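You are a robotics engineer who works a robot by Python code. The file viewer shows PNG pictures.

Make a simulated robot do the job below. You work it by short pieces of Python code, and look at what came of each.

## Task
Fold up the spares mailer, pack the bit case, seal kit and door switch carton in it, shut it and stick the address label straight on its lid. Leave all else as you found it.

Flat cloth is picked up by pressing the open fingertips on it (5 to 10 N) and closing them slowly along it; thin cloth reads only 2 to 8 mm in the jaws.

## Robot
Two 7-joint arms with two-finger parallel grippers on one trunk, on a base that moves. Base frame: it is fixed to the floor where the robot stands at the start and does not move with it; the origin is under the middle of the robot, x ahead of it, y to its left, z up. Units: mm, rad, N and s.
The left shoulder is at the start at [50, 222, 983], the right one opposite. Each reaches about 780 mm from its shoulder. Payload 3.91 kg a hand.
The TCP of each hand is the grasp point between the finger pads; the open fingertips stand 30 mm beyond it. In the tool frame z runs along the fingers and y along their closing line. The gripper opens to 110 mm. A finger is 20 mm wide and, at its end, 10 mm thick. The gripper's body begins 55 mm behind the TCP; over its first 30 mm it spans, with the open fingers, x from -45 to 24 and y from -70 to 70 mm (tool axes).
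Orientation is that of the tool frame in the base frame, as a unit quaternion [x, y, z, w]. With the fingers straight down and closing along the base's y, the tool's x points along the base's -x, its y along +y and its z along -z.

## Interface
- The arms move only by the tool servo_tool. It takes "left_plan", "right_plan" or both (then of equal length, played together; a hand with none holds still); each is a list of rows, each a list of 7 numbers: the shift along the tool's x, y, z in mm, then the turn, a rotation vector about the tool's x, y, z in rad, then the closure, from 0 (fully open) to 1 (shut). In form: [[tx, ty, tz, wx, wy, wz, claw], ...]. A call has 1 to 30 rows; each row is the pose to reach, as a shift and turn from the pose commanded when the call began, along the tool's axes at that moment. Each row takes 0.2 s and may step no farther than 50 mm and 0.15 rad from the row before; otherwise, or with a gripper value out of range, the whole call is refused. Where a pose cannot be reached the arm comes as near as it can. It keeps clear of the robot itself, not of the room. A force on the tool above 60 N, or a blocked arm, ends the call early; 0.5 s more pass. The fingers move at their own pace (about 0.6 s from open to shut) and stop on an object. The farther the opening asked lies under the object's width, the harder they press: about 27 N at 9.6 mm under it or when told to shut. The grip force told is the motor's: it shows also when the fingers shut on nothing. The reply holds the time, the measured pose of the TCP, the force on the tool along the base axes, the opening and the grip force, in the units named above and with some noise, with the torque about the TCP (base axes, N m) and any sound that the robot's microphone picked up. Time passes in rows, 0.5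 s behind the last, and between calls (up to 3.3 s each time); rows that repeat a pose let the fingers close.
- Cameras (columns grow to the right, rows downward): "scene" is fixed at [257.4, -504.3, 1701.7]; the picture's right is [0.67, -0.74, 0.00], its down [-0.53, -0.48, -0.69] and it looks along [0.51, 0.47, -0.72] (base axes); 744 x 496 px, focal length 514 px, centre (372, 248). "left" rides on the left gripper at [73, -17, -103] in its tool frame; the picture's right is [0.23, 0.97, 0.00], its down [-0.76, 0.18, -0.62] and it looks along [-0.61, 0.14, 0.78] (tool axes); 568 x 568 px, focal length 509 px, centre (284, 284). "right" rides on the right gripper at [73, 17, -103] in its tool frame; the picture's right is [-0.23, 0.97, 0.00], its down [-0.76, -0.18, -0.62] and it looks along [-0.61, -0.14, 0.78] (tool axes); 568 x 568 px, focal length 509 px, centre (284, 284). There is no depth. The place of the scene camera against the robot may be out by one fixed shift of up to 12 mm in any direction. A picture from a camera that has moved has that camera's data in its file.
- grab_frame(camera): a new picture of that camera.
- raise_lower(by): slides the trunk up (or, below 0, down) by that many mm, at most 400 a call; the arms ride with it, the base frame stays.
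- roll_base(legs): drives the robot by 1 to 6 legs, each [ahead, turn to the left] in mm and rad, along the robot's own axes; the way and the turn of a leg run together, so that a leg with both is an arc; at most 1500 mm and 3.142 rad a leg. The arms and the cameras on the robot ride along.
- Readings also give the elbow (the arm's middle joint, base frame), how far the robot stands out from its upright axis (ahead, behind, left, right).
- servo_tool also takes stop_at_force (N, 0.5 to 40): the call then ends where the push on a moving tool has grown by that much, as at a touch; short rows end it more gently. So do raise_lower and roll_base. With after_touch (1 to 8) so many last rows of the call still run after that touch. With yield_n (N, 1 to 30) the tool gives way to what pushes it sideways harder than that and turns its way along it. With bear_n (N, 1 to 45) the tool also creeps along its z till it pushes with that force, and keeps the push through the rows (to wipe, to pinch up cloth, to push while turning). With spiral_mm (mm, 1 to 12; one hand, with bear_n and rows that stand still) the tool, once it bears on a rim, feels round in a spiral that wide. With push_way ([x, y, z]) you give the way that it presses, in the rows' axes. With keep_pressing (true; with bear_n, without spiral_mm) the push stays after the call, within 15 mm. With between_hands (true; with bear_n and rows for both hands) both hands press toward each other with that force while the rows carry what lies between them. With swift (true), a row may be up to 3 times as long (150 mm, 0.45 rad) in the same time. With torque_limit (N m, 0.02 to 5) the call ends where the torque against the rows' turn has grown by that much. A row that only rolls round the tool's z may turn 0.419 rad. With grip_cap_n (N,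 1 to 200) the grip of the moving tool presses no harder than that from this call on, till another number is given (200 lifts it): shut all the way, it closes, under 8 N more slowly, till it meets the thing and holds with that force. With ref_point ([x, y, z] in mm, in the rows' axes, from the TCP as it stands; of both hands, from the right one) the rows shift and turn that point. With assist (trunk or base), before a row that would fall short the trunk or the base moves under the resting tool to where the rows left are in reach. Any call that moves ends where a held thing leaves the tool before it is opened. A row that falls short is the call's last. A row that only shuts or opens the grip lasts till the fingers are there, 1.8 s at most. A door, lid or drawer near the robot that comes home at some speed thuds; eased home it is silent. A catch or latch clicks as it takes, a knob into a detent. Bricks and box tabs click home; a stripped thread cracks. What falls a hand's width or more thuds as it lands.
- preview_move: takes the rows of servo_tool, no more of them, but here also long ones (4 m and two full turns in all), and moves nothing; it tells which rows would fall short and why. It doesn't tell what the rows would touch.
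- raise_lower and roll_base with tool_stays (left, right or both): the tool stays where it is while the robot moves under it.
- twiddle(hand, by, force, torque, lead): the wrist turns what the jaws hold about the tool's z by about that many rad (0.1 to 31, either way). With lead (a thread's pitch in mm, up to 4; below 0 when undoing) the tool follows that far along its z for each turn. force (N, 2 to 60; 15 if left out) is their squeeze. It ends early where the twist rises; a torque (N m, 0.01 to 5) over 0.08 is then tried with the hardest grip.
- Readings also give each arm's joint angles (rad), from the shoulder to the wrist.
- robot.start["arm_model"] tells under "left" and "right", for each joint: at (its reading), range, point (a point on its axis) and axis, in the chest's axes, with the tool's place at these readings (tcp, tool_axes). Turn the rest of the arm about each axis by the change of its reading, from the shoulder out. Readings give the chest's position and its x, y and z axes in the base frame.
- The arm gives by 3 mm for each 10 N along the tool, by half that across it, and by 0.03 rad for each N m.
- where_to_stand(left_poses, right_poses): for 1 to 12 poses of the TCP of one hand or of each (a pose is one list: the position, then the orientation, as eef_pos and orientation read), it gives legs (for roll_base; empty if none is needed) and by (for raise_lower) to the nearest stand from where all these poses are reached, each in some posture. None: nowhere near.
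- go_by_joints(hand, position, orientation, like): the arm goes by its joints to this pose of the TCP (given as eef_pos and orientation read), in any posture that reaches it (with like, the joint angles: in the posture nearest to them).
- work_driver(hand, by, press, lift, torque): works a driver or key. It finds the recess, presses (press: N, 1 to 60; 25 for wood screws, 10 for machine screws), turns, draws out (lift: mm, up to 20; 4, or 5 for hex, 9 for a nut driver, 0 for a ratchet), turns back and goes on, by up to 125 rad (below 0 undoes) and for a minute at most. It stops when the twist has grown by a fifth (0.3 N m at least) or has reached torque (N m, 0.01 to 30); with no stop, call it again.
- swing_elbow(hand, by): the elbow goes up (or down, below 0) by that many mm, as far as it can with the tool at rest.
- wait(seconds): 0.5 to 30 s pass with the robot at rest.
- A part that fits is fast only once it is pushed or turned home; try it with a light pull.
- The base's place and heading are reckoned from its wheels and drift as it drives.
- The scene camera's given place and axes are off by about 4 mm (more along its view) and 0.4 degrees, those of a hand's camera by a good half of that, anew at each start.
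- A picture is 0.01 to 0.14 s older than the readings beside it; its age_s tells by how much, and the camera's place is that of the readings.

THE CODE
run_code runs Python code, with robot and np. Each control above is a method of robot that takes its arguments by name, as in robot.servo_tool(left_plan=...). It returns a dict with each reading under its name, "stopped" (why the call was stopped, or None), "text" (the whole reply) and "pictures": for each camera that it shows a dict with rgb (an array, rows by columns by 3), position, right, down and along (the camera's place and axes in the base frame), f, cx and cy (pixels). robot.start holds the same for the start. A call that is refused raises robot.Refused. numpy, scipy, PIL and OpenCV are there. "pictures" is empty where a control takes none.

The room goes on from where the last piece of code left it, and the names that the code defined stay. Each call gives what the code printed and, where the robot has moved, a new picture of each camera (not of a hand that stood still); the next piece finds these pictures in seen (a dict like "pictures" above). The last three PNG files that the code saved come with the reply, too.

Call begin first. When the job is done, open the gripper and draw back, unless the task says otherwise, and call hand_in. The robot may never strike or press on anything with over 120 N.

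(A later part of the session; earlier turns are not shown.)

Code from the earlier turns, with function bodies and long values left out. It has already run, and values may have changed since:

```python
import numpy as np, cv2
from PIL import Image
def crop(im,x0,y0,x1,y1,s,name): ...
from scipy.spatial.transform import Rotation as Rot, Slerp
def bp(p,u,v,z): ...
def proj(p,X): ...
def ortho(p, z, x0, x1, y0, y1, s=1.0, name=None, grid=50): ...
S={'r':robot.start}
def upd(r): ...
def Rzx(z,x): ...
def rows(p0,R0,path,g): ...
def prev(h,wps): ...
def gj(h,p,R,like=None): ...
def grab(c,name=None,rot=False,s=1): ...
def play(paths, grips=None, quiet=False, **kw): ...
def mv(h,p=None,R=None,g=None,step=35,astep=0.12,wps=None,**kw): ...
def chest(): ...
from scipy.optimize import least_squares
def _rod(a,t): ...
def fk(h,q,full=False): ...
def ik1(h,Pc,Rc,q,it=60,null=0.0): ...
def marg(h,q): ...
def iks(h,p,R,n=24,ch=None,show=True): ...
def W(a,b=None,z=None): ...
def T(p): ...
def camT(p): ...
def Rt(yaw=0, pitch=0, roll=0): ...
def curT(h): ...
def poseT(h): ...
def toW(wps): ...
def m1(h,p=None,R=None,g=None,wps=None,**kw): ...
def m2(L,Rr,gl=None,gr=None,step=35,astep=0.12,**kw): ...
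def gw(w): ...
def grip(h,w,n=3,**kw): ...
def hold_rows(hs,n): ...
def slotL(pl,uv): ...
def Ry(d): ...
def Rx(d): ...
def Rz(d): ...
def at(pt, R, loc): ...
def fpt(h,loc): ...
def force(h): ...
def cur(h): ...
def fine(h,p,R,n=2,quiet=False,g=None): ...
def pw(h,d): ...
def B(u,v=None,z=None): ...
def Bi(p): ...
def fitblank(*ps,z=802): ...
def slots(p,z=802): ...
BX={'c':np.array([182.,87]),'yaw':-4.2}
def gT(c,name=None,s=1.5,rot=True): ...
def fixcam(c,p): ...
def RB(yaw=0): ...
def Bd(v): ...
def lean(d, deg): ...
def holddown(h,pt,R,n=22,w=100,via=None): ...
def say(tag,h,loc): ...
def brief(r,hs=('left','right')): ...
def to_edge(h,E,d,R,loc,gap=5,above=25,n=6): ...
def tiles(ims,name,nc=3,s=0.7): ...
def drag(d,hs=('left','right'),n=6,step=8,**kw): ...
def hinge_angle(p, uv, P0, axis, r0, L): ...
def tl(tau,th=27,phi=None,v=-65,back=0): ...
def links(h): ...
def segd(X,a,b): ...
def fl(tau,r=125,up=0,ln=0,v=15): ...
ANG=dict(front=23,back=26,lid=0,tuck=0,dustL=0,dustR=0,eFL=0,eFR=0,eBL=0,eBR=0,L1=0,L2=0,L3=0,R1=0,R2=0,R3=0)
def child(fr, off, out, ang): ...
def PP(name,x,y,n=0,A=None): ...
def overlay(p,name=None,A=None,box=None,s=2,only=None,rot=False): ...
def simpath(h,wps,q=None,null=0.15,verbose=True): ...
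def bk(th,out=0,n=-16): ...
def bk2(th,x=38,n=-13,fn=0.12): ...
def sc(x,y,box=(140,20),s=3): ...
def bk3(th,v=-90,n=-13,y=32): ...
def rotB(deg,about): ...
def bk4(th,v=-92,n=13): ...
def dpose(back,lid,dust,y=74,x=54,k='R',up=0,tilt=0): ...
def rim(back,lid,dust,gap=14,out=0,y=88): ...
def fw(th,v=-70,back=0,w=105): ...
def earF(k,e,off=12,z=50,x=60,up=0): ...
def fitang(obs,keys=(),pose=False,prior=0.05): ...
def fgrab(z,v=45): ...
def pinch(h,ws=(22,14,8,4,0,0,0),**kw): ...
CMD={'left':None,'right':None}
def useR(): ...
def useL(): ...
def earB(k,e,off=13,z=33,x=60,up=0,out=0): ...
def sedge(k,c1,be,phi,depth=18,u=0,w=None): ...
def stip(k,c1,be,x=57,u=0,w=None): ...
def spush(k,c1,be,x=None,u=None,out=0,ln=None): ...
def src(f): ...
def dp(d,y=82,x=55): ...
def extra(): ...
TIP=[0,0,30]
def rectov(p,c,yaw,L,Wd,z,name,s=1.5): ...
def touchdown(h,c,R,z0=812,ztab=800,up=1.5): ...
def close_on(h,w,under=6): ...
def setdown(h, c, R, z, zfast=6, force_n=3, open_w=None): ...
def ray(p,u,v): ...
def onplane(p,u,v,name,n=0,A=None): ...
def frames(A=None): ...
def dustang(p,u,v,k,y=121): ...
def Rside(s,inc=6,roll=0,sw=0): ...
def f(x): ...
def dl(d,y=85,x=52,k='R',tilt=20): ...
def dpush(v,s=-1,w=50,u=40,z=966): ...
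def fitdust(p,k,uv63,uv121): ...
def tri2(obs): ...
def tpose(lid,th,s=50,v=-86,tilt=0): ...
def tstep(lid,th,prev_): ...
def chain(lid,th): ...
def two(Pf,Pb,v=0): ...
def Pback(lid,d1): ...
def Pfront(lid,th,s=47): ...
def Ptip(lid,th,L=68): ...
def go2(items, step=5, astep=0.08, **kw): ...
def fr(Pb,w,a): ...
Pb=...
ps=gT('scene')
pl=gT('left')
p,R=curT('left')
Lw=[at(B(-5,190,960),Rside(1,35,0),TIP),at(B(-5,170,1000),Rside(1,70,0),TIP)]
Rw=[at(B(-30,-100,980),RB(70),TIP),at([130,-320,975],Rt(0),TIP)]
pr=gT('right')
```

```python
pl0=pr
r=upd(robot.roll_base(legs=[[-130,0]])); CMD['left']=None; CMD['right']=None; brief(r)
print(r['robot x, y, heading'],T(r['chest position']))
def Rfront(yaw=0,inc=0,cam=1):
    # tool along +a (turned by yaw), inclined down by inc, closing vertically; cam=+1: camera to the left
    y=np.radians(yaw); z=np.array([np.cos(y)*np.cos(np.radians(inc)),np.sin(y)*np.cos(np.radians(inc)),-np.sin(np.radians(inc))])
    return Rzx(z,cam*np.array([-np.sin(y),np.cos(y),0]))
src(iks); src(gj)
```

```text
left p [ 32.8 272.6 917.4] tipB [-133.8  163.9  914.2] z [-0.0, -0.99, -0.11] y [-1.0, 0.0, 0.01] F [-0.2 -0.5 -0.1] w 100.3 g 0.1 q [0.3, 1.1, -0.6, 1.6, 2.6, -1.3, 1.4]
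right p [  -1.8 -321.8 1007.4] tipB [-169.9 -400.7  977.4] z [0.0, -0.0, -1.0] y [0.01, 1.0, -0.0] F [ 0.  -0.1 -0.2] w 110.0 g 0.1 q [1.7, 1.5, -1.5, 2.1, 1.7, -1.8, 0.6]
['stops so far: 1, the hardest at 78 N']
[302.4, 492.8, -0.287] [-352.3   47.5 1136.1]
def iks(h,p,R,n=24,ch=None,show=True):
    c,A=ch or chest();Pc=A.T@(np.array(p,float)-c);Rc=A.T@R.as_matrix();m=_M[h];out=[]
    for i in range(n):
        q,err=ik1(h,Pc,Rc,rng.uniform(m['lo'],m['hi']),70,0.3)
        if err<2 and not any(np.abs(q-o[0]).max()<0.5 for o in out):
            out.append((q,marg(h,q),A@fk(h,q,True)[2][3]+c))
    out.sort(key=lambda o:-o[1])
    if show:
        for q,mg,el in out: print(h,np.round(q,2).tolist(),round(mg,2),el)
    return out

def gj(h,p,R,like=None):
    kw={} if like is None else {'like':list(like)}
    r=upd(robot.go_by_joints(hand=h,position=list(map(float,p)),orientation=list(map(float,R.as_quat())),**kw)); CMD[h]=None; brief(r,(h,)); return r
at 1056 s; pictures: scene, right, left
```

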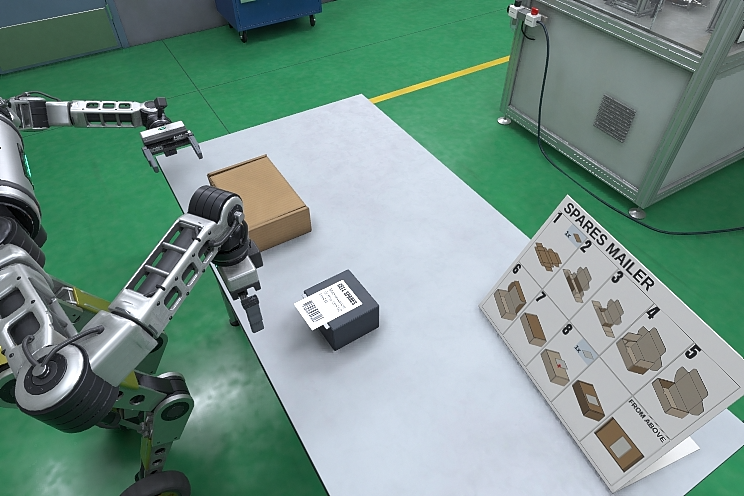

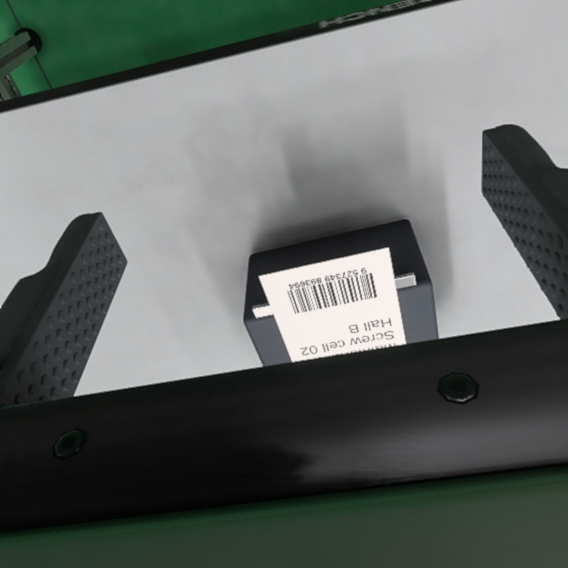

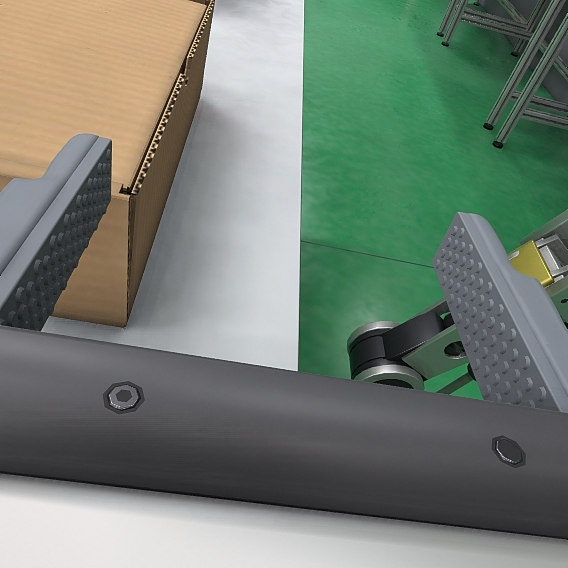

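```python
pr=gT('right')
X,res=tri2([(pl0,174.5,41.5),(pr,259,276)]); print(X,res)
X,res=tri2([(pl0,172,104),(pr,253,309)]); print('bar',X,res)
useR()
for cam in (1,-1):
  for yaw in (0,25):
    print('cam',cam,'yaw',yaw)
    for nm,tp,inc in (('printer',[108,-322,882],0),('box',B(-38,0,892),8)):
        p_,R_=toW([at(tp,Rfront(yaw,inc,cam),TIP)])[0]; o=iks('right',p_,R_,n=14,show=False)
        for q,mg,el in o[:3]: print('  ',nm,np.round(q,2).tolist(),round(mg,2),np.round(T(el)))
```

```text
[  95.3 -361.3  871.1] [array([-1. ,  0.3]), array([ 0.7, -0.2])]
bar [ 120.8 -372.5  869.2] [array([-0.5,  0.2]), array([ 0.3, -0.1])]
cam 1 yaw 0
   printer [-0.38, 0.22, 0.39, 2.0, 1.4, -0.28, 0.53] 0.51 [-390. -246.  861.]
   printer [-0.47, 0.48, 0.23, 2.0, 0.02, -0.02, 2.08] 0.51 [-400. -316.  893.]
   printer [-0.26, 1.31, -0.56, 2.0, -1.25, -0.86, -2.35] 0.51 [-304. -459. 1048.]
   box [0.25, 0.07, -1.04, 1.83, 2.13, 1.2, -0.41] 0.47 [-217. -176.  850.]
   box [0.01, -0.11, -0.81, 1.83, -1.16, -0.92, 2.57] 0.29 [-284. -126.  842.]
   box [1.3, 0.07, -2.08, 1.83, -0.16, -1.84, -2.67] 0.17 [ -16. -177. 1046.]
cam 1 yaw 25
   printer [-0.3, 0.44, 0.48, 1.74, 2.02, -0.77, 0.11] 0.77 [-361. -311.  878.]
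   printer [0.77, 1.49, -1.66, 1.74, 1.23, 0.86, 1.6] 0.77 [-269. -469. 1103.]
   printer [0.7, 1.49, -1.59, 1.74, -1.92, -0.85, -1.54] 0.77 [-270. -469. 1102.]
   box [0.48, 0.46, -1.19, 2.0, 2.5, 0.88, -0.32] 0.36 [-167. -290.  896.]
   box [1.36, 0.37, -2.15, 2.0, -0.47, -1.34, -2.67] 0.33 [ -25. -265. 1066.]
   box [-0.26, -0.4, -0.29, 2.0, -2.86, 0.52, -2.3] 0.0 [-352.  -53.  868.]
cam -1 yaw 0
   printer [-0.21, 1.33, -0.62, 2.0, 1.89, 0.88, -2.34] 0.51 [-300. -461. 1052.]
   printer [-0.45, 0.43, 0.26, 2.0, 1.12, -0.06, -2.2] 0.51 [-400. -303.  886.]
   printer [0.76, 1.42, -1.71, 2.0, 1.97, 1.08, -2.25] 0.51 [-256. -465. 1087.]
   box [0.41, 0.14, -1.2, 1.83, -0.91, -1.35, -0.3] 0.54 [-175. -197.  867.]
   box [1.68, -0.25, -2.46, 1.83, -2.77, 1.78, -2.13] 0.09 [ -17.  -85. 1152.]
   box [1.04, 0.18, -1.83, 1.83, 2.71, 1.75, -2.94] 0.06 [ -47. -206.  982.]
cam -1 yaw 25
   printer [-0.3, 1.41, -0.47, 1.74, 1.04, 0.72, -1.45] 0.77 [-299. -467. 1076.]
   printer [0.44, 1.49, -1.31, 1.74, -1.95, -0.83, 1.62] 0.77 [-275. -469. 1098.]
   printer [-0.45, 0.76, 0.26, 1.74, 2.63, -0.51, 2.85] 0.16 [-373. -384.  937.]
   box [0.02, 0.13, -0.67, 2.0, -0.43, -0.58, -1.05] 0.51 [-278. -201.  840.]
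   box [0.47, 0.46, -1.19, 2.0, -0.64, -0.88, -0.32] 0.51 [-168. -289.  895.]
   box [1.28, 0.42, -2.07, 2.0, 2.64, 1.3, -2.75] 0.22 [ -35. -277. 1046.]
at 1056 s; pictures: none, as the robot has not moved
```

```python
C=np.array([bp(pl0,u,v,871) for u,v in ((174.5,41.5),(253.5,253),(389,223))]); print(C,np.linalg.norm(C[1]-C[0]),np.linalg.norm(C[2]-C[1]),np.degrees(np.arctan2(*(C[1]-C[0])[1::-1])))
m1('right',*at([70,-400,1050],Rt(0,10),TIP),g=gw(40),step=30)
RLb=Rfront(12,0,1)
p_,R_=toW([at([90,-420,1085],RLb,TIP)])[0]
o=iks('right',p_,R_,n=30,show=False)
for q,mg,el in o: print('  ',np.round(q,2).tolist(),round(mg,2),np.round(T(el)))
```

```text
[[  95.3 -360.9  871. ]
 [ 210.3 -357.5  871. ]
 [ 208.1 -280.7  871. ]] 115.02673647531894 76.7866565693772 1.7054404940265884
right p [  63.  -399.1 1076.8] tipB [ -98.4 -472.2 1047.2] z [0.17, -0.0, -0.99] y [-0.0, 1.0, -0.0] F [0.3 0.2 0. ] w 40.4 g 0.0 q [1.8, 1.4, -1.4, 1.7, 1.6, -1.8, 0.3]
['stops so far: 1, the hardest at 78 N']
   [-0.16, 0.62, 0.9, 2.02, 1.54, -0.93, 0.98] 0.49 [-324. -361.  904.]
   [0.91, 2.02, -1.34, 2.02, 1.25, 0.49, 1.94] 0.49 [-386. -451. 1209.]
   [-0.07, 0.56, 0.91, 2.03, -1.65, 1.03, -2.16] 0.49 [-304. -347.  893.]
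   [1.2, 2.01, -1.52, 2.03, -2.08, -0.37, -1.08] 0.49 [-399. -453. 1176.]
   [0.48, 2.1, -1.1, 2.03, -1.69, -0.71, -1.29] 0.46 [-353. -440. 1261.]
   [2.21, 2.13, -2.1, 2.02, 2.28, -0.3, 0.61] 0.43 [-409. -436. 1043.]
   [2.23, 2.14, -2.11, 2.03, -0.9, 0.31, -2.5] 0.43 [-408. -435. 1039.]
   [2.54, 0.5, 2.21, 2.03, -1.15, -1.63, -1.14] 0.35 [-146. -329. 1339.]
at 1057 s; pictures: scene, right
```

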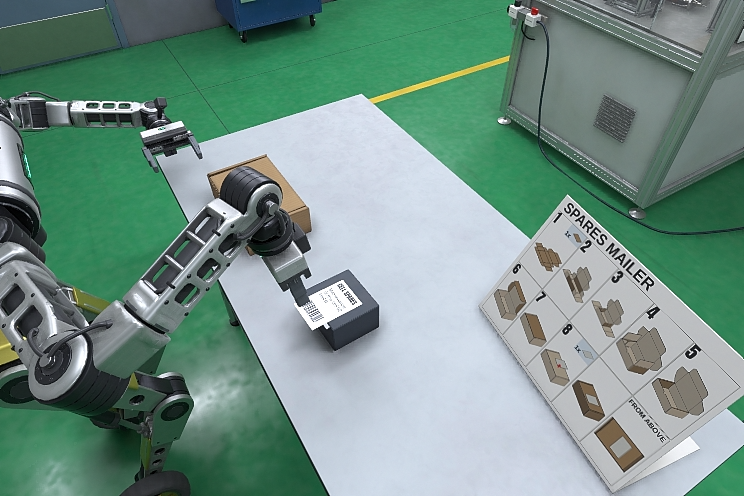

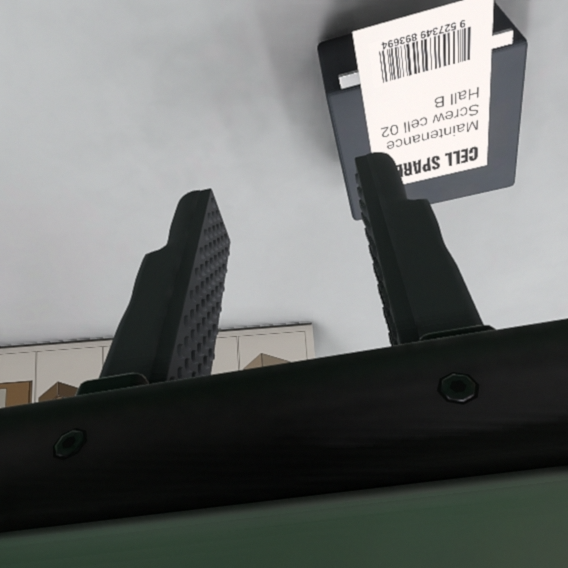

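```python
gj('right',p_,R_,like=[0.8,1.95,-1.3,2.02,1.3,0.55,1.85])
w1=[at([50,-345,960],RLb,TIP),at([55,-333,872],RLb,TIP)]
w2=[at([108,-322,871],RLb,TIP),at([80,-322,940],RLb,TIP),at([100,-120,940],Rfront(12,4),TIP),at(B(-42,0,915),Rfront(10.5,7),TIP),at(B(-42,0,891),Rfront(10.5,7),TIP)]
for i in range(1,8): simpath('right',(w1+w2)[:i])
prev('right',toW(w1+w2))
```

```text
right p [  59.9 -425.5 1084.4] tipB [ -77.2 -492.5 1084.4] z [0.98, 0.2, 0.0] y [-0.0, 0.0, 1.0] F [-0.8 -1.   0. ] w 40.4 g 0.2 q [0.8, 2.0, -1.3, 2.0, 1.3, 0.5, 1.9]
['stops so far: 1, the hardest at 78 N']
sim right err 0.0 margin 0.35 [0.77, 1.83, -1.67, 2.16, 1.56, 0.86, 1.3] elbowB [-507.1 -539.1 1176.2]
sim right err 0.0 margin 0.35 [0.62, 1.55, -1.71, 1.95, 1.56, 1.05, 1.23] elbowB [-453.4 -543.5 1114.3]
sim right err 0.0 margin 0.35 [0.65, 1.45, -1.59, 1.87, 1.63, 0.92, 1.2] elbowB [-432.1 -539.2 1091. ]
sim right err 0.0 margin 0.35 [0.65, 1.68, -1.53, 2.12, 1.68, 0.86, 1.17] elbowB [-473.3 -544.3 1147.4]
sim right err 0.1 margin 0.15 [0.66, 1.11, -1.42, 2.36, 2.37, 1.08, 0.17] elbowB [-371.7 -504.2 1020.1]
sim right err 0.1 margin 0.15 [0.53, 0.31, -1.28, 1.99, 2.39, 1.27, -0.29] elbowB [-314.9 -316.9  889. ]
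sim right err 0.1 margin 0.15 [0.47, 0.3, -1.26, 1.93, 2.33, 1.2, -0.26] elbowB [-330.5 -315.7  879.8]
every row is in reach
at 1061 s; pictures: scene, right
```

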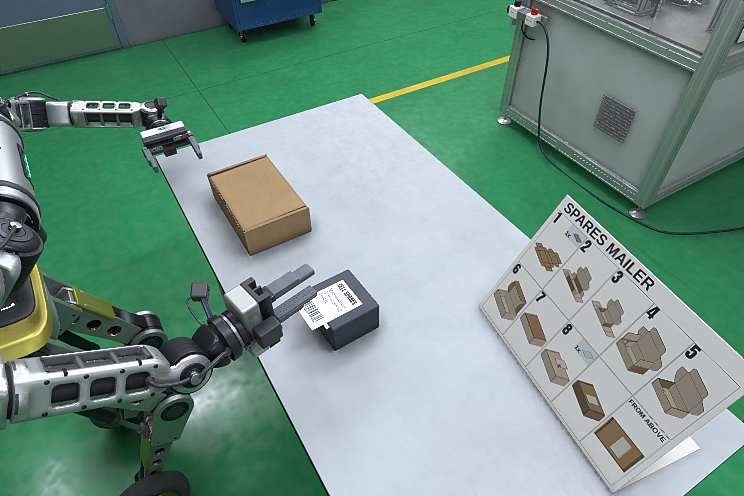

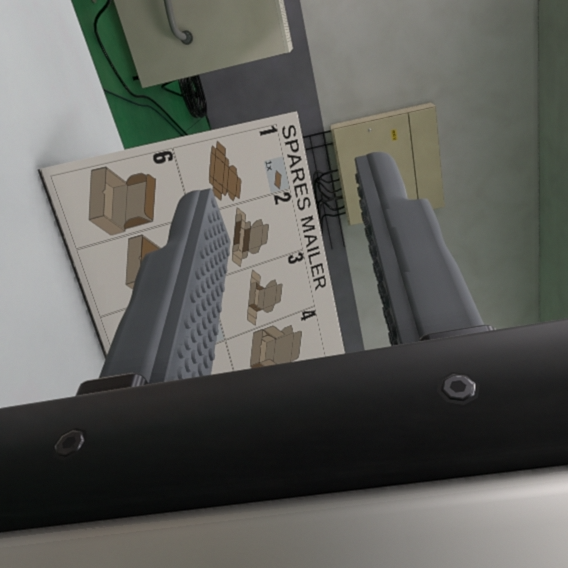

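```python
ps=gT('scene')
def boxov(p,h,lo,hi,im,x0,y0,s,col=(255,0,0)):
    P,R=poseT(h); cs=np.array([[x,y,z] for x in(lo[0],hi[0]) for y in(lo[1],hi[1]) for z in(lo[2],hi[2])]); uv=(proj(p,P+R.apply(cs))-[x0,y0]+.5)*s
    for i in range(8):
        for j in range(i+1,8):
            if bin(i^j).count('1')==1: cv2.line(im,tuple(map(int,uv[i])),tuple(map(int,uv[j])),col,1,cv2.LINE_AA)
for h,(x0,y0,x1,y1),nm in (('left',(120,100,220,185),'a.png'),('right',(180,250,330,370),'b.png')):
    s=8; im=cv2.resize(np.ascontiguousarray(ps['rgb'][y0:y1,x0:x1]),None,fx=s,fy=s,interpolation=cv2.INTER_CUBIC)
    boxov(ps,h,(-24,-70,-110),(24,70,-55),im,x0,y0,s); w_=S['r'][h+'_width']/2
    boxov(ps,h,(-10,w_,-55),(10,w_+10,30),im,x0,y0,s,(255,255,0)); boxov(ps,h,(-10,-w_-10,-55),(10,-w_,30),im,x0,y0,s,(255,255,0)); Image.fromarray(im).save(nm)
```

```text
at 1061 s; pictures: a.png, b.png
```

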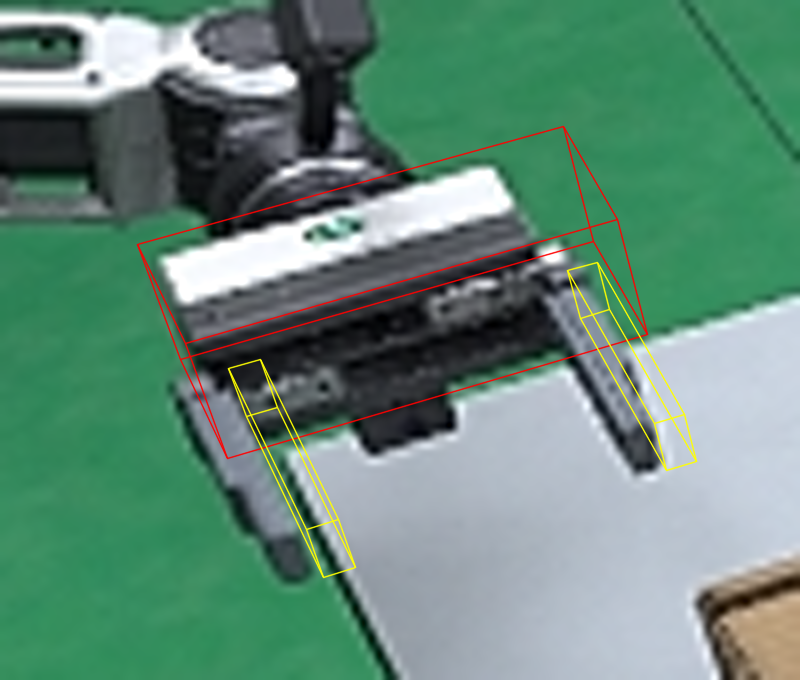

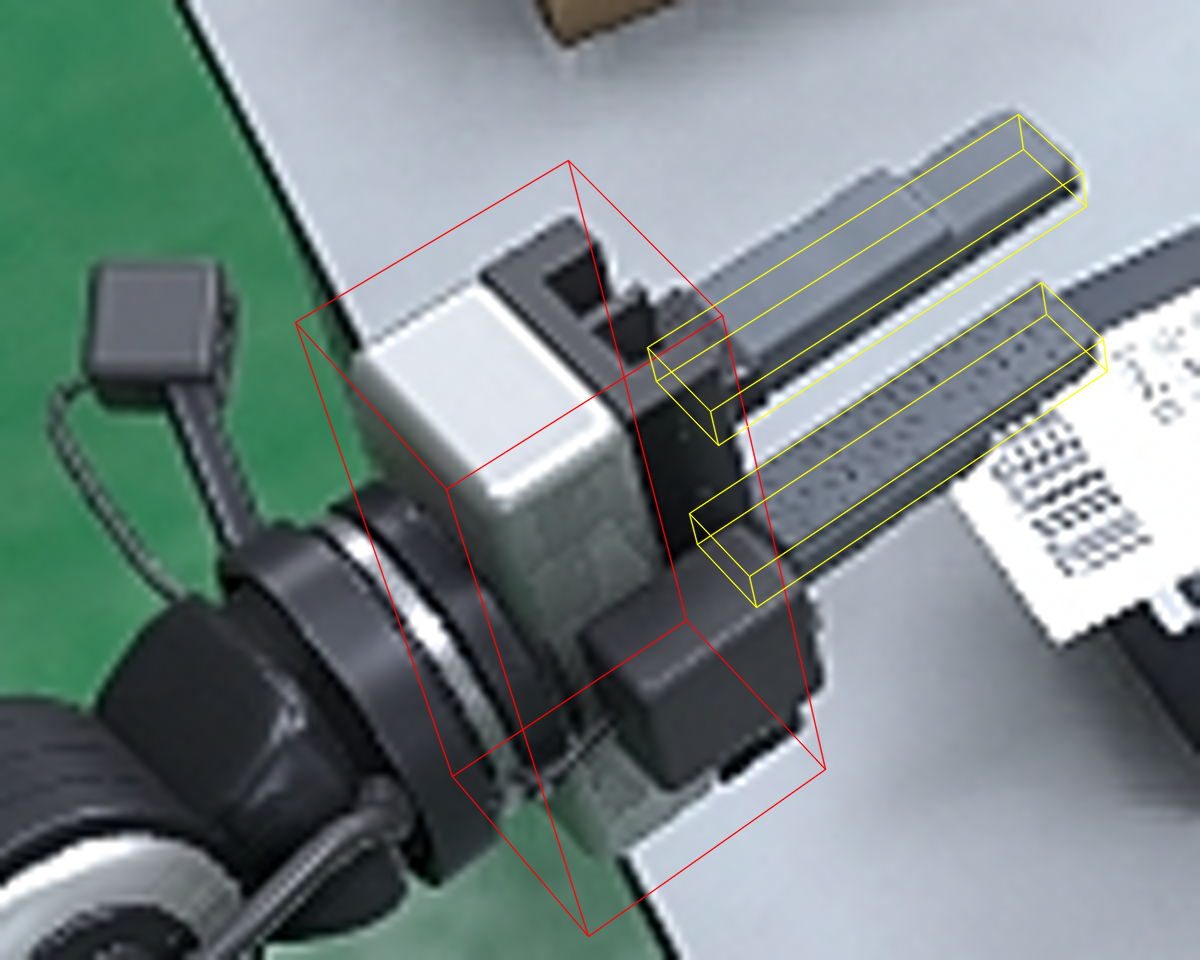

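```python
m1('right',wps=[at([50,-345,960],RLb,TIP),at([55,-333,890],RLb,TIP)],g=gw(30),step=20,quiet=True)
m1('right',*at([62,-332,873],RLb,TIP),step=6,quiet=True); fine('right',*at([62,-332,873],RLb,TIP))
pa=gT('right'); Image.fromarray(cv2.resize(np.ascontiguousarray(np.rot90(pa['rgb'],1)),None,fx=1.8,fy=1.8,interpolation=cv2.INTER_CUBIC)).save('a.png')
print(pa['position'])
for c in list(C)+[C[0]+C[2]-C[1]]: print(c,proj(pa,c))
```

```text
right p [  33.3 -339.   871.7] tipB [-103.6 -405.9  871.7] z [0.98, 0.2, 0.0] y [-0.0, 0.0, 1.0] F [-0.1  0.4 -0.2] w 30.8 g 0.2 q [0.7, 1.5, -1.7, 1.9, 1.6, 1.0, 1.2]
['stops so far: 1, the hardest at 78 N']
[ -84.7 -285.   885. ]
[  95.3 -360.9  871. ] [313.1 250.1]
[ 210.3 -357.5  871. ] [310.7 166.6]
[ 208.1 -280.7  871. ] [281.1  21.5]
[  93.1 -284.1  871. ] [265.3  32. ]
at 1067 s; pictures: scene, right, a.png
```

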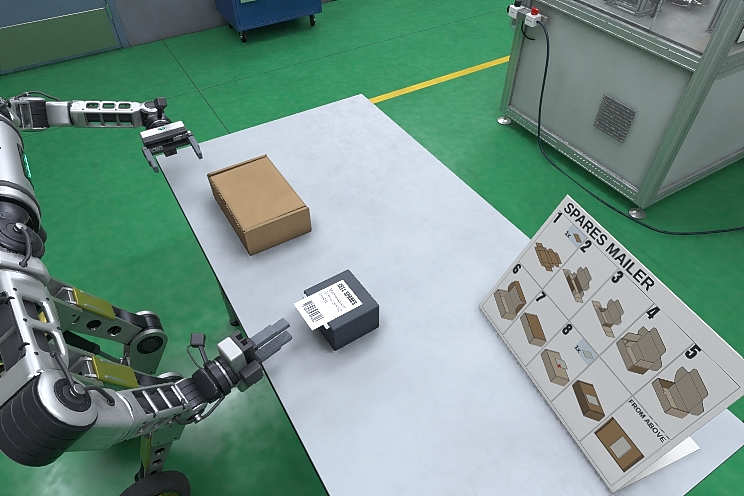

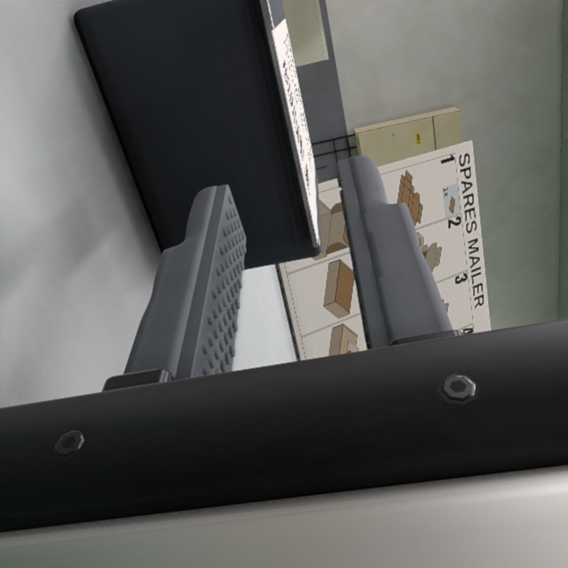

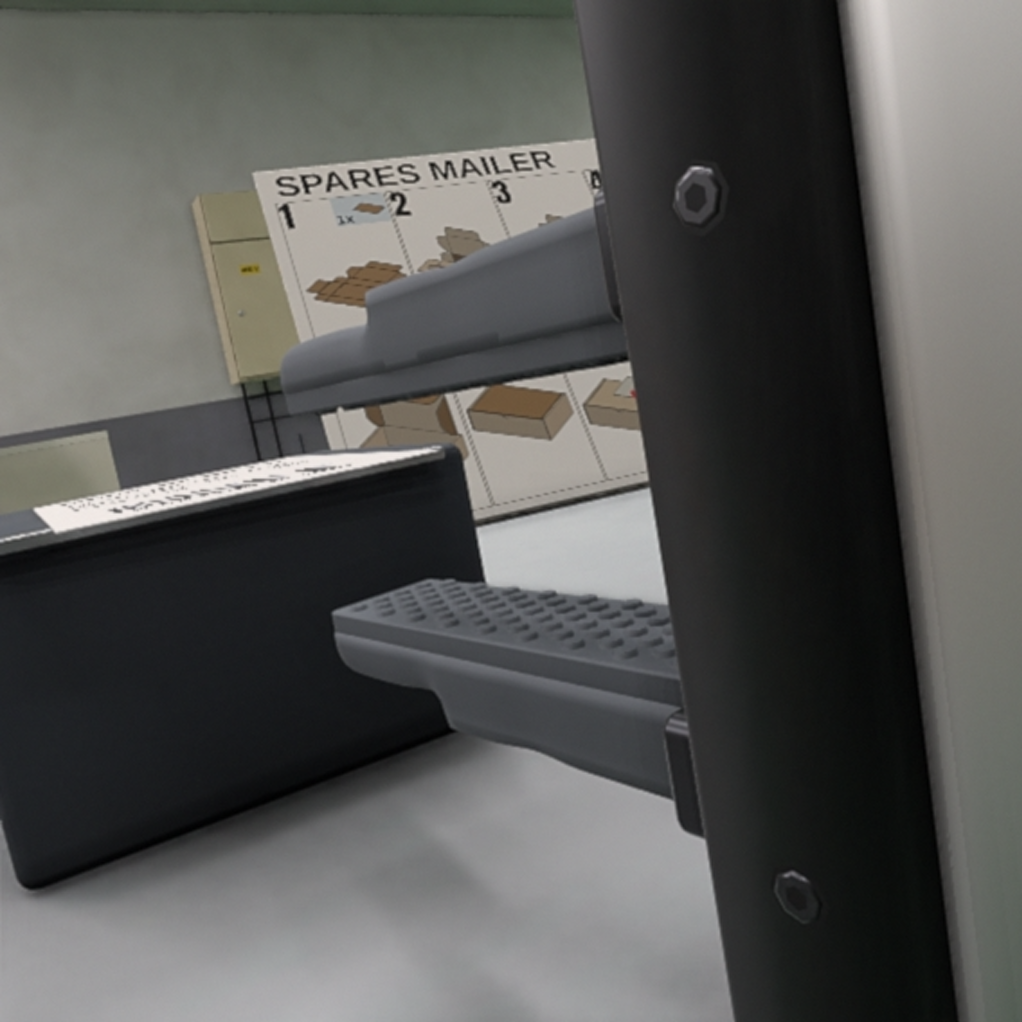

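```python
crop(pa['rgb'],250,0,340,270,4,'b.png')
LL,LWd=114,76
def lcorners(x):
    c=np.array(x[:3]); y=np.radians(x[3]); e=np.array([np.cos(y),np.sin(y),0]); n=np.array([-e[1],e[0],0])
    return np.array([c-e*LL/2-n*LWd/2,c+e*LL/2-n*LWd/2,c+e*LL/2+n*LWd/2,c-e*LL/2+n*LWd/2])
uv=np.array([[317,244],[316,168],[285,20],[273,29]])
r=least_squares(lambda x:np.r_[(proj(pa,lcorners(x))-uv).ravel(),0.5*(x[0]-151.5),2*(x[3]-1.9)],[151.5,-321,873,1.9]); print(r.x,r.fun)
LP=r.x; e=np.array([np.cos(np.radians(LP[3])),np.sin(np.radians(LP[3])),0])
G=LP[:3]-e*(LL/2-17); print(G)
m1('right',*at(G-RLb.apply([0,0,1])*25,RLb,TIP),g=gw(24),step=6,quiet=True)
m1('right',*at(G,RLb,TIP),step=4,quiet=True,stop_at_force=3); print(S['r']['stopped'])
fine('right',*at(G,RLb,TIP))
pb=gT('right'); Image.fromarray(cv2.resize(np.ascontiguousarray(np.rot90(pb['rgb'],1)),None,fx=1.8,fy=1.8,interpolation=cv2.INTER_CUBIC)).save('a.png'); print(proj(pb,lcorners(LP)))
ps=gT('scene'); crop(ps['rgb'],270,260,390,360,7,'c.png')
```

```text
[ 152.2 -320.4  873.3    1.2] [ 1.3  1.2 -1.5 -2.6  0.7  1.5 -0.7 -0.5  0.4 -1.3]
[ 112.2 -321.3  873.3]
None
right p [  83.  -328.2  874.2] tipB [ -53.9 -395.3  874.3] z [0.98, 0.2, 0.0] y [-0.0, 0.0, 1.0] F [0.7 0.3 0.5] w 24.5 g 0.1 q [0.7, 1.4, -1.7, 1.9, 1.7, 0.9, 1.2]
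['stops so far: 1, the hardest at 78 N']
[[321.5 344.5]
 [315.2 212.3]
 [281.1  48.2]
 [260.2  80. ]]
at 1073 s; pictures: scene, right, b.png, a.png, c.png
```

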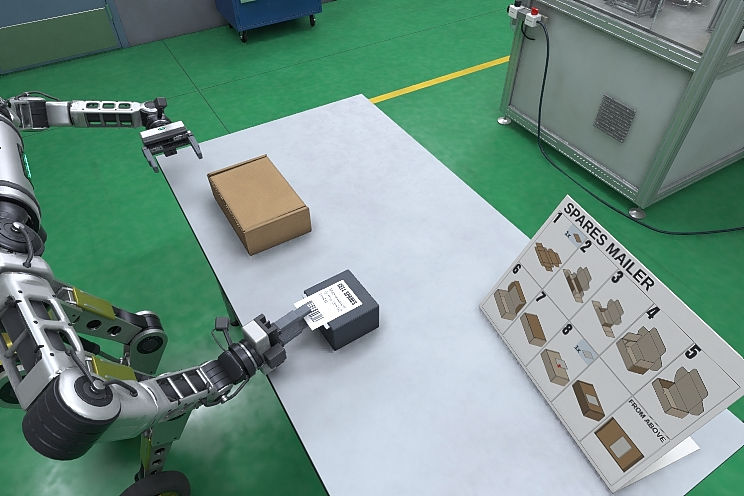

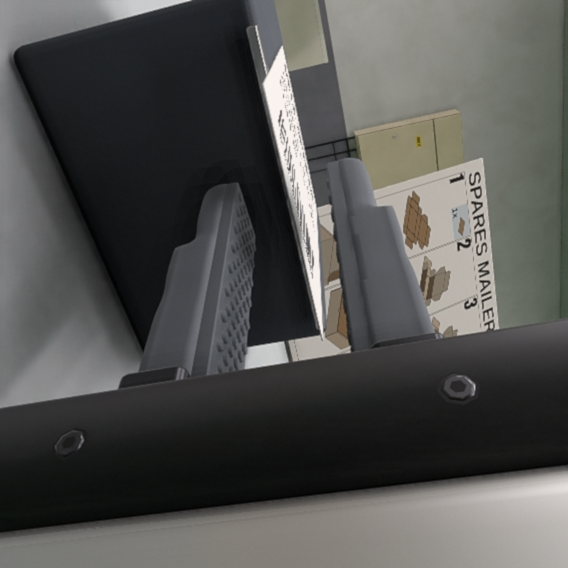

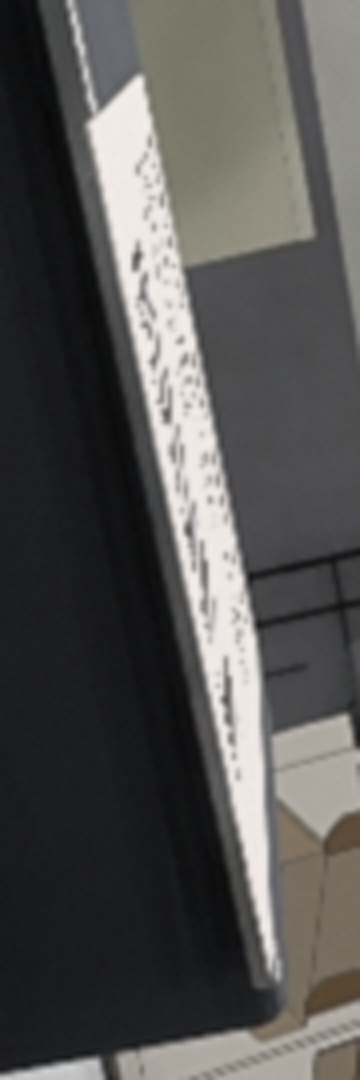

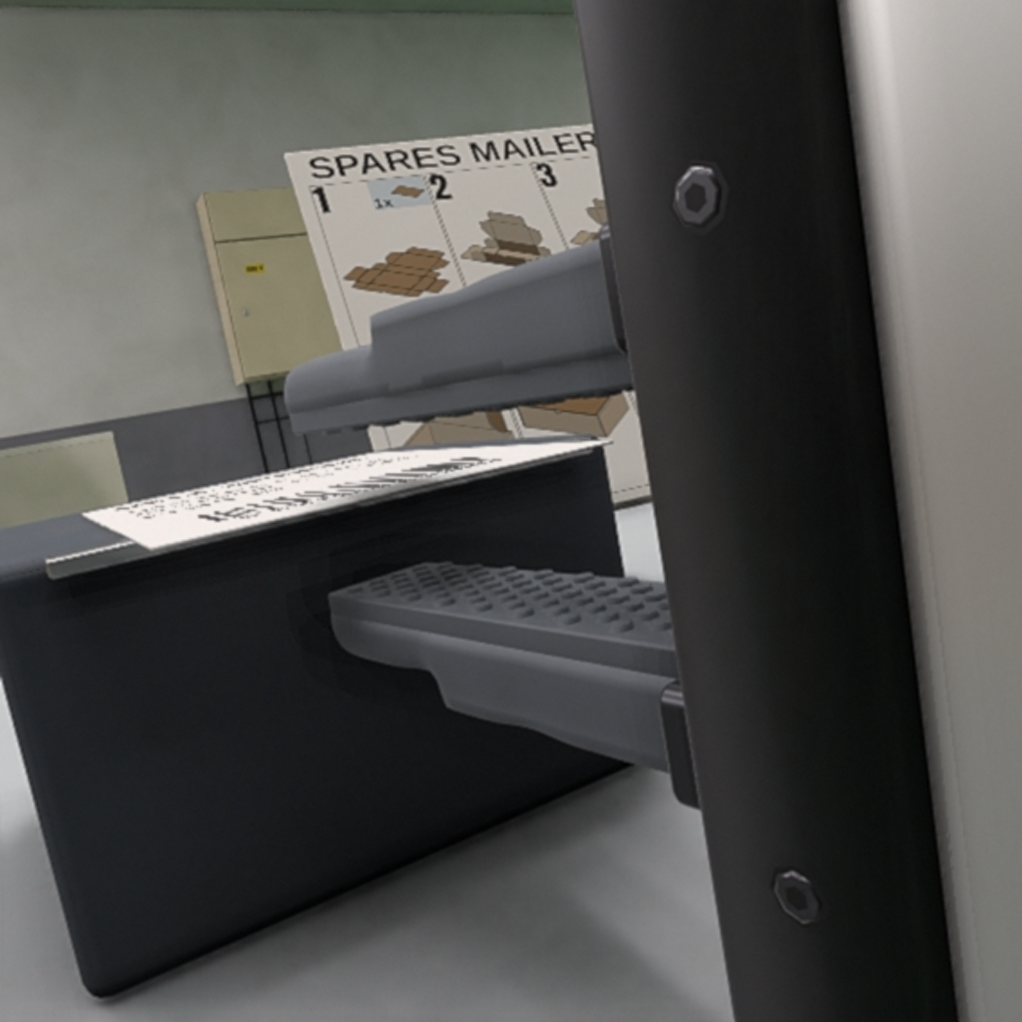

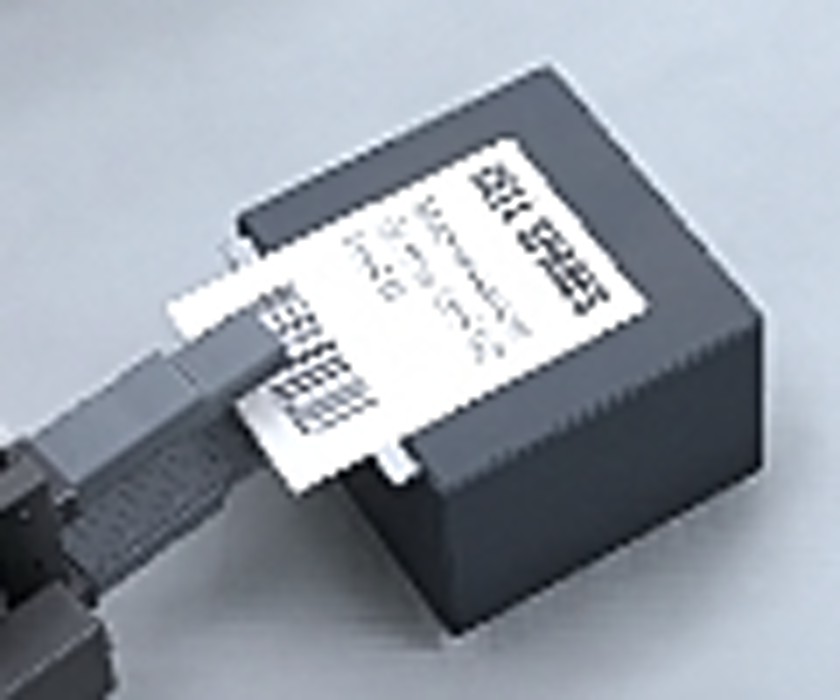

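```python
pinch('right',ws=(17,11,6,3,0,0,0)); 
p,R=curT('right')
for dz,da in ((2,0),(5,-1),(10,-3),(20,-6),(40,-10)):
    m1('right',p+[da,0,dz],R,step=3,quiet=True); say(f'z{dz}','right',TIP); print(extra())
    if np.linalg.norm(force('right'))>8: break
pb=gT('right'); Image.fromarray(cv2.resize(np.ascontiguousarray(np.rot90(pb['rgb'],1)),None,fx=1.8,fy=1.8,interpolation=cv2.INTER_CUBIC)).save('a.png')
ps=gT('scene'); crop(ps['rgb'],270,260,390,360,7,'c.png')
```

```text
right p [  82.9 -326.9  874. ] tipB [ -54.  -394.   874.2] z [0.98, 0.2, 0.01] y [-0.01, 0.0, 1.0] F [-1.4 -0.2  4. ] w 0.0 g 25.3 q [0.7, 1.4, -1.7, 1.9, 1.7, 0.9, 1.2]
['stops so far: 1, the hardest at 78 N']
z2 B [ -54.  -393.9  874.3] F [-1.1 -0.2  2.3] w 0.0 g 25.7 
[]
z5 B [ -54.7 -394.   877.4] F [0.  0.3 0.7] w 0.0 g 25.4 
[]
z10 B [ -57.2 -392.9  883.5] F [ 0.6  0.3 -1.3] w 0.0 g 25.7 
[]
z20 B [ -59.5 -394.9  892.8] F [-0.4 -0.1 -0.5] w 0.0 g 25.4 
[]
z40 B [ -63.8 -394.   911.2] F [-1.2  1.3 -0.1] w 0.0 g 25.4 
[]
at 1080 s; pictures: scene, right, a.png, c.png
```

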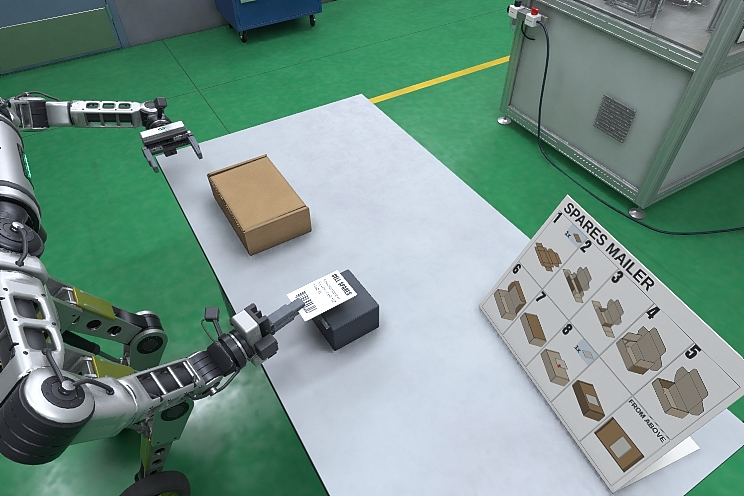

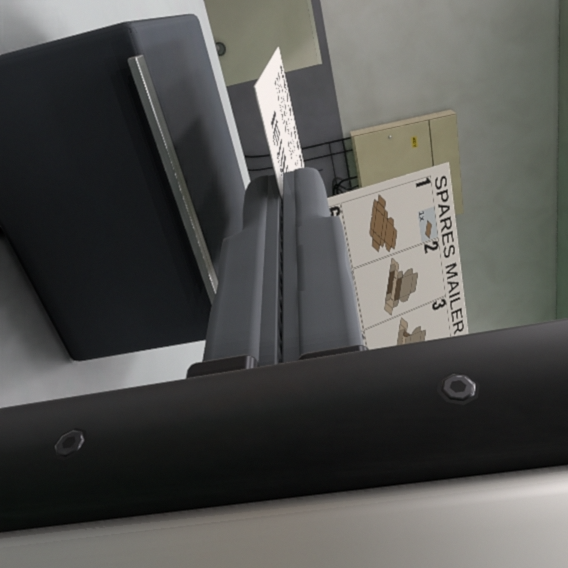

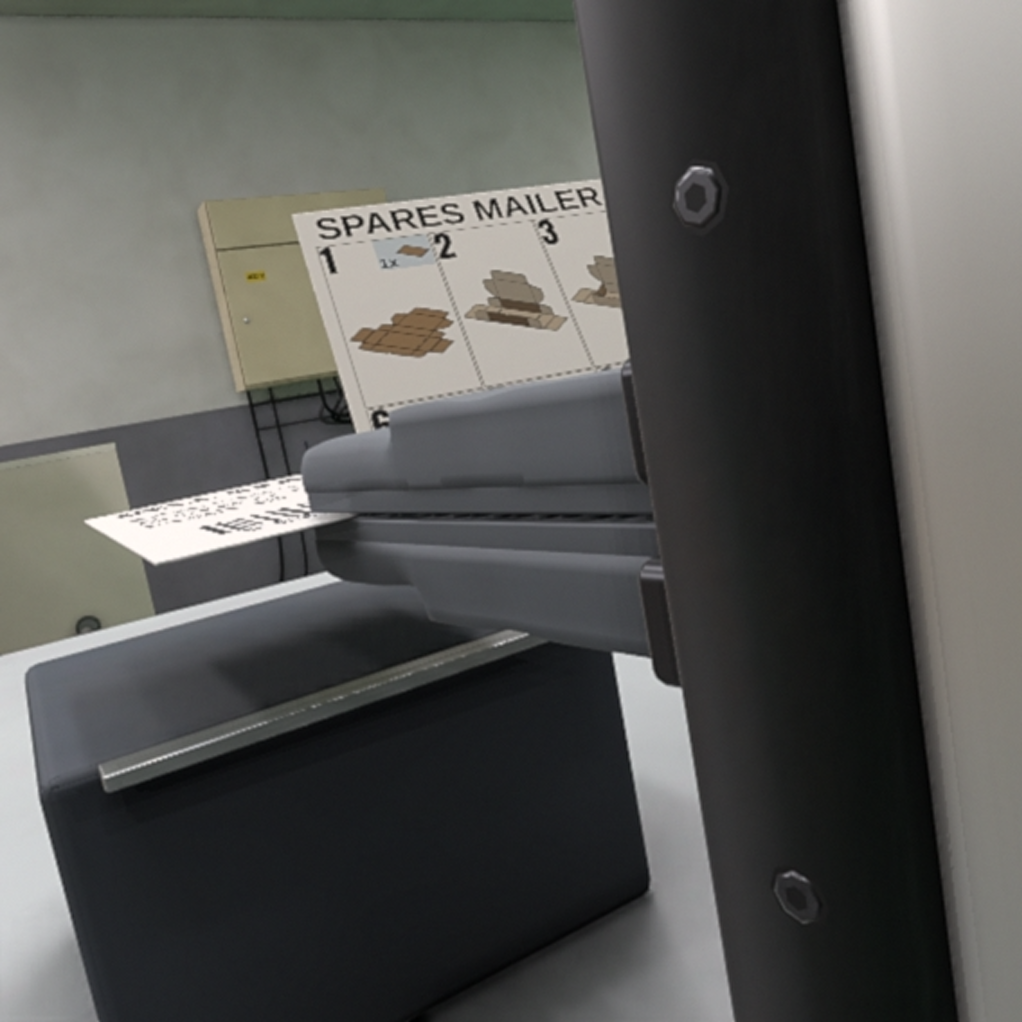

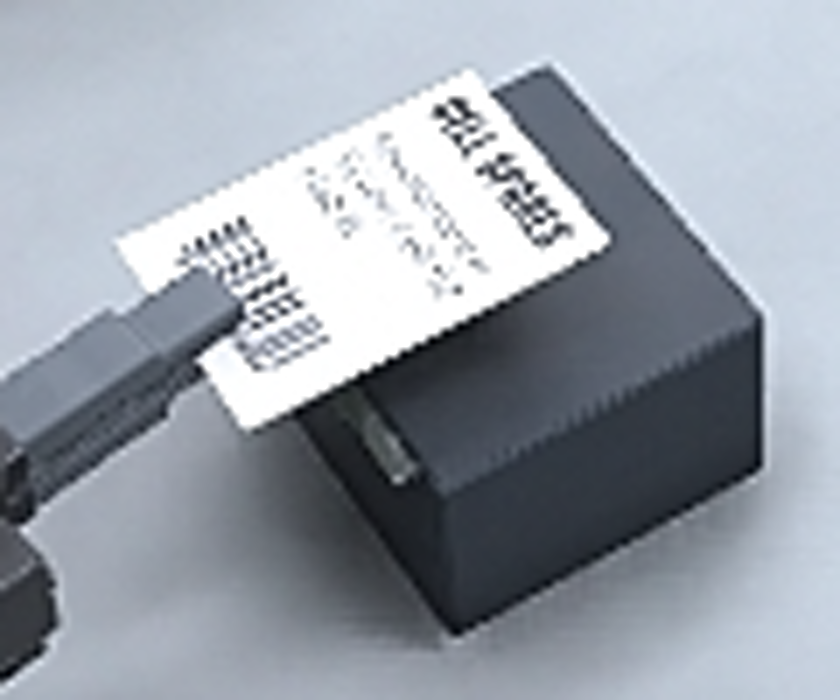

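```python
LG={'yaw':10.3,'d':40.0,'lat':0.0}
def lpose(u,v,zt,yaw=0,inc=0):
    # label centre at box (u,v); zt = height of the label at the finger tips
    Rl=Rot.from_euler('z',yaw+BX['yaw'],degrees=True)*Rot.from_euler('y',inc,degrees=True)
    e=Rl.apply([1,0,0]); n=Rl.apply([0,1,0]); tp=B(u,v,0)-e*LG['d']-n*LG['lat']; tp[2]=zt
    return at(tp,Rl*Rfront(LG['yaw'],0,1),TIP)
useL()
Lw=[at(B(-110,200,960),Rside(1,25,35),TIP),at(B(-70,200,1000),Rside(1,55,75),TIP),at(B(-30,180,990),RB(-45),TIP),at(B(0,125,970),RB(-90),TIP)]
simpath('left',Lw)
m1('left',wps=Lw,g=gw(110),step=25)
pl=gT('left'); overlay(pl,'b.png',s=1.5,only=['lid','front','L1','R1'])
useR()
Rw=[at([105,-300,945],RLb,TIP),at([125,-120,945],RLb,TIP),lpose(0,0,935,0,3),lpose(0,0,912,0,7)]
simpath('right',Rw); prev('right',toW(Rw+[lpose(0,0,890,0,7)]))
```

```text
sim left err 0.0 margin 0.32 [1.82, 0.52, -1.78, 1.37, 1.8, -1.53, -0.75] elbowB [-209.8  323.1 1197. ]
left p [ 169.2  205.4 1001.5] tipB [  2.3 126.  971.5] z [-0.0, -0.0, -1.0] y [1.0, 0.0, -0.0] F [ 0.3 -0.2 -1.1] w 110.0 g 0.0 q [1.5, 0.5, -1.3, 1.4, 1.5, -1.8, -0.7]
['stops so far: 1, the hardest at 78 N']
sim right err 0.0 margin 0.24 [0.51, 0.3, -1.27, 1.97, 2.38, 1.24, -0.27] elbowB [-318.6 -316.1  887.2]
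every row is in reach
at 1087 s; pictures: scene, left, b.png
```

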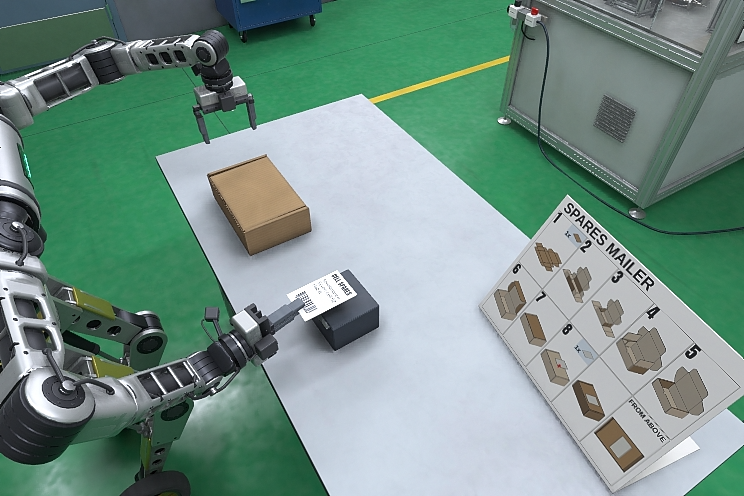

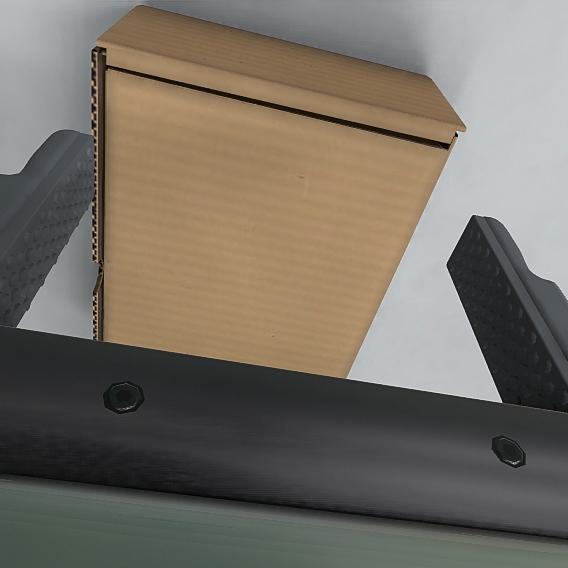

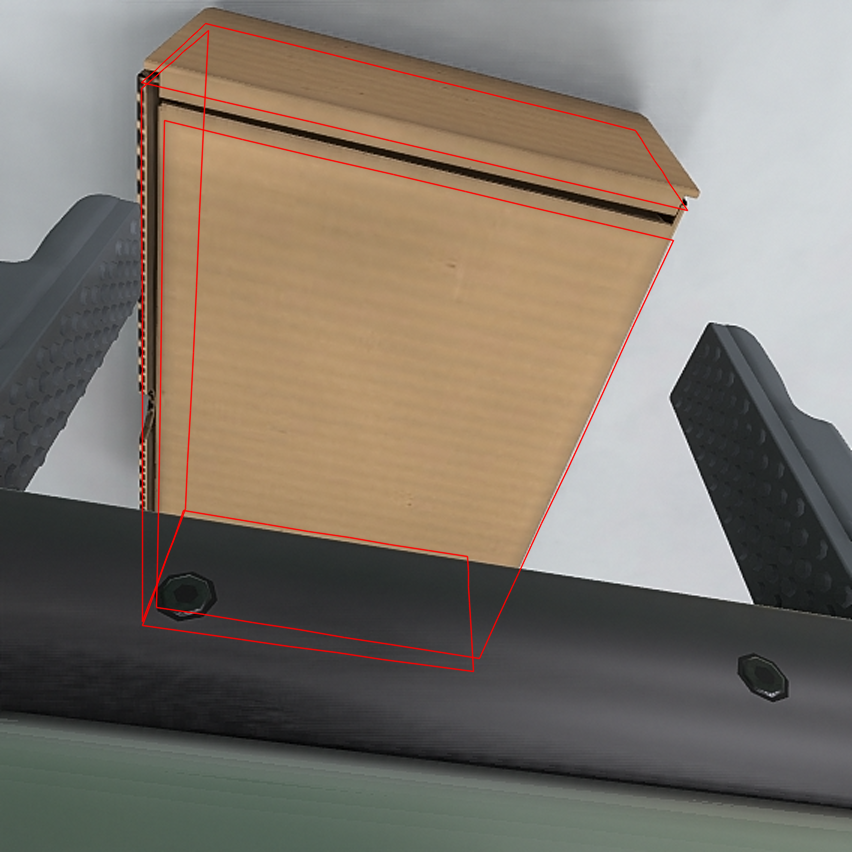

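```python
useL(); m1('left',*at(B(5,95,985),RB(-90),TIP),step=20,quiet=True); useR()
m1('right',wps=Rw,step=20); print(links('right'))
pl=gT('left'); ortho(pl,878,60,280,-60,230,s=3.5,name='a.png',grid=20)
pb=gT('right'); Image.fromarray(cv2.resize(np.ascontiguousarray(np.rot90(pb['rgb'],1)),None,fx=1.5,fy=1.5,interpolation=cv2.INTER_CUBIC)).save('b.png')
```

```text
right p [ 94.1  70.6 913.1] tipB [-41.8   3.  909.6] z [0.98, 0.18, -0.12] y [0.12, 0.0, 0.99] F [ 0.3 -0.1 -0.4] w 0.0 g 25.6 q [0.8, 0.3, -1.6, 2.0, 2.5, 1.4, -0.0]
['stops so far: 1, the hardest at 78 N']
[array([-466.8, -246.3, 1136.3]), array([-254.8, -326.9,  942.6]), array([-257.1,  -38.3,  936.4]), array([-71.6,  -3.9, 913.8])]
at 1093 s; pictures: scene, right, left, a.png, b.png
```

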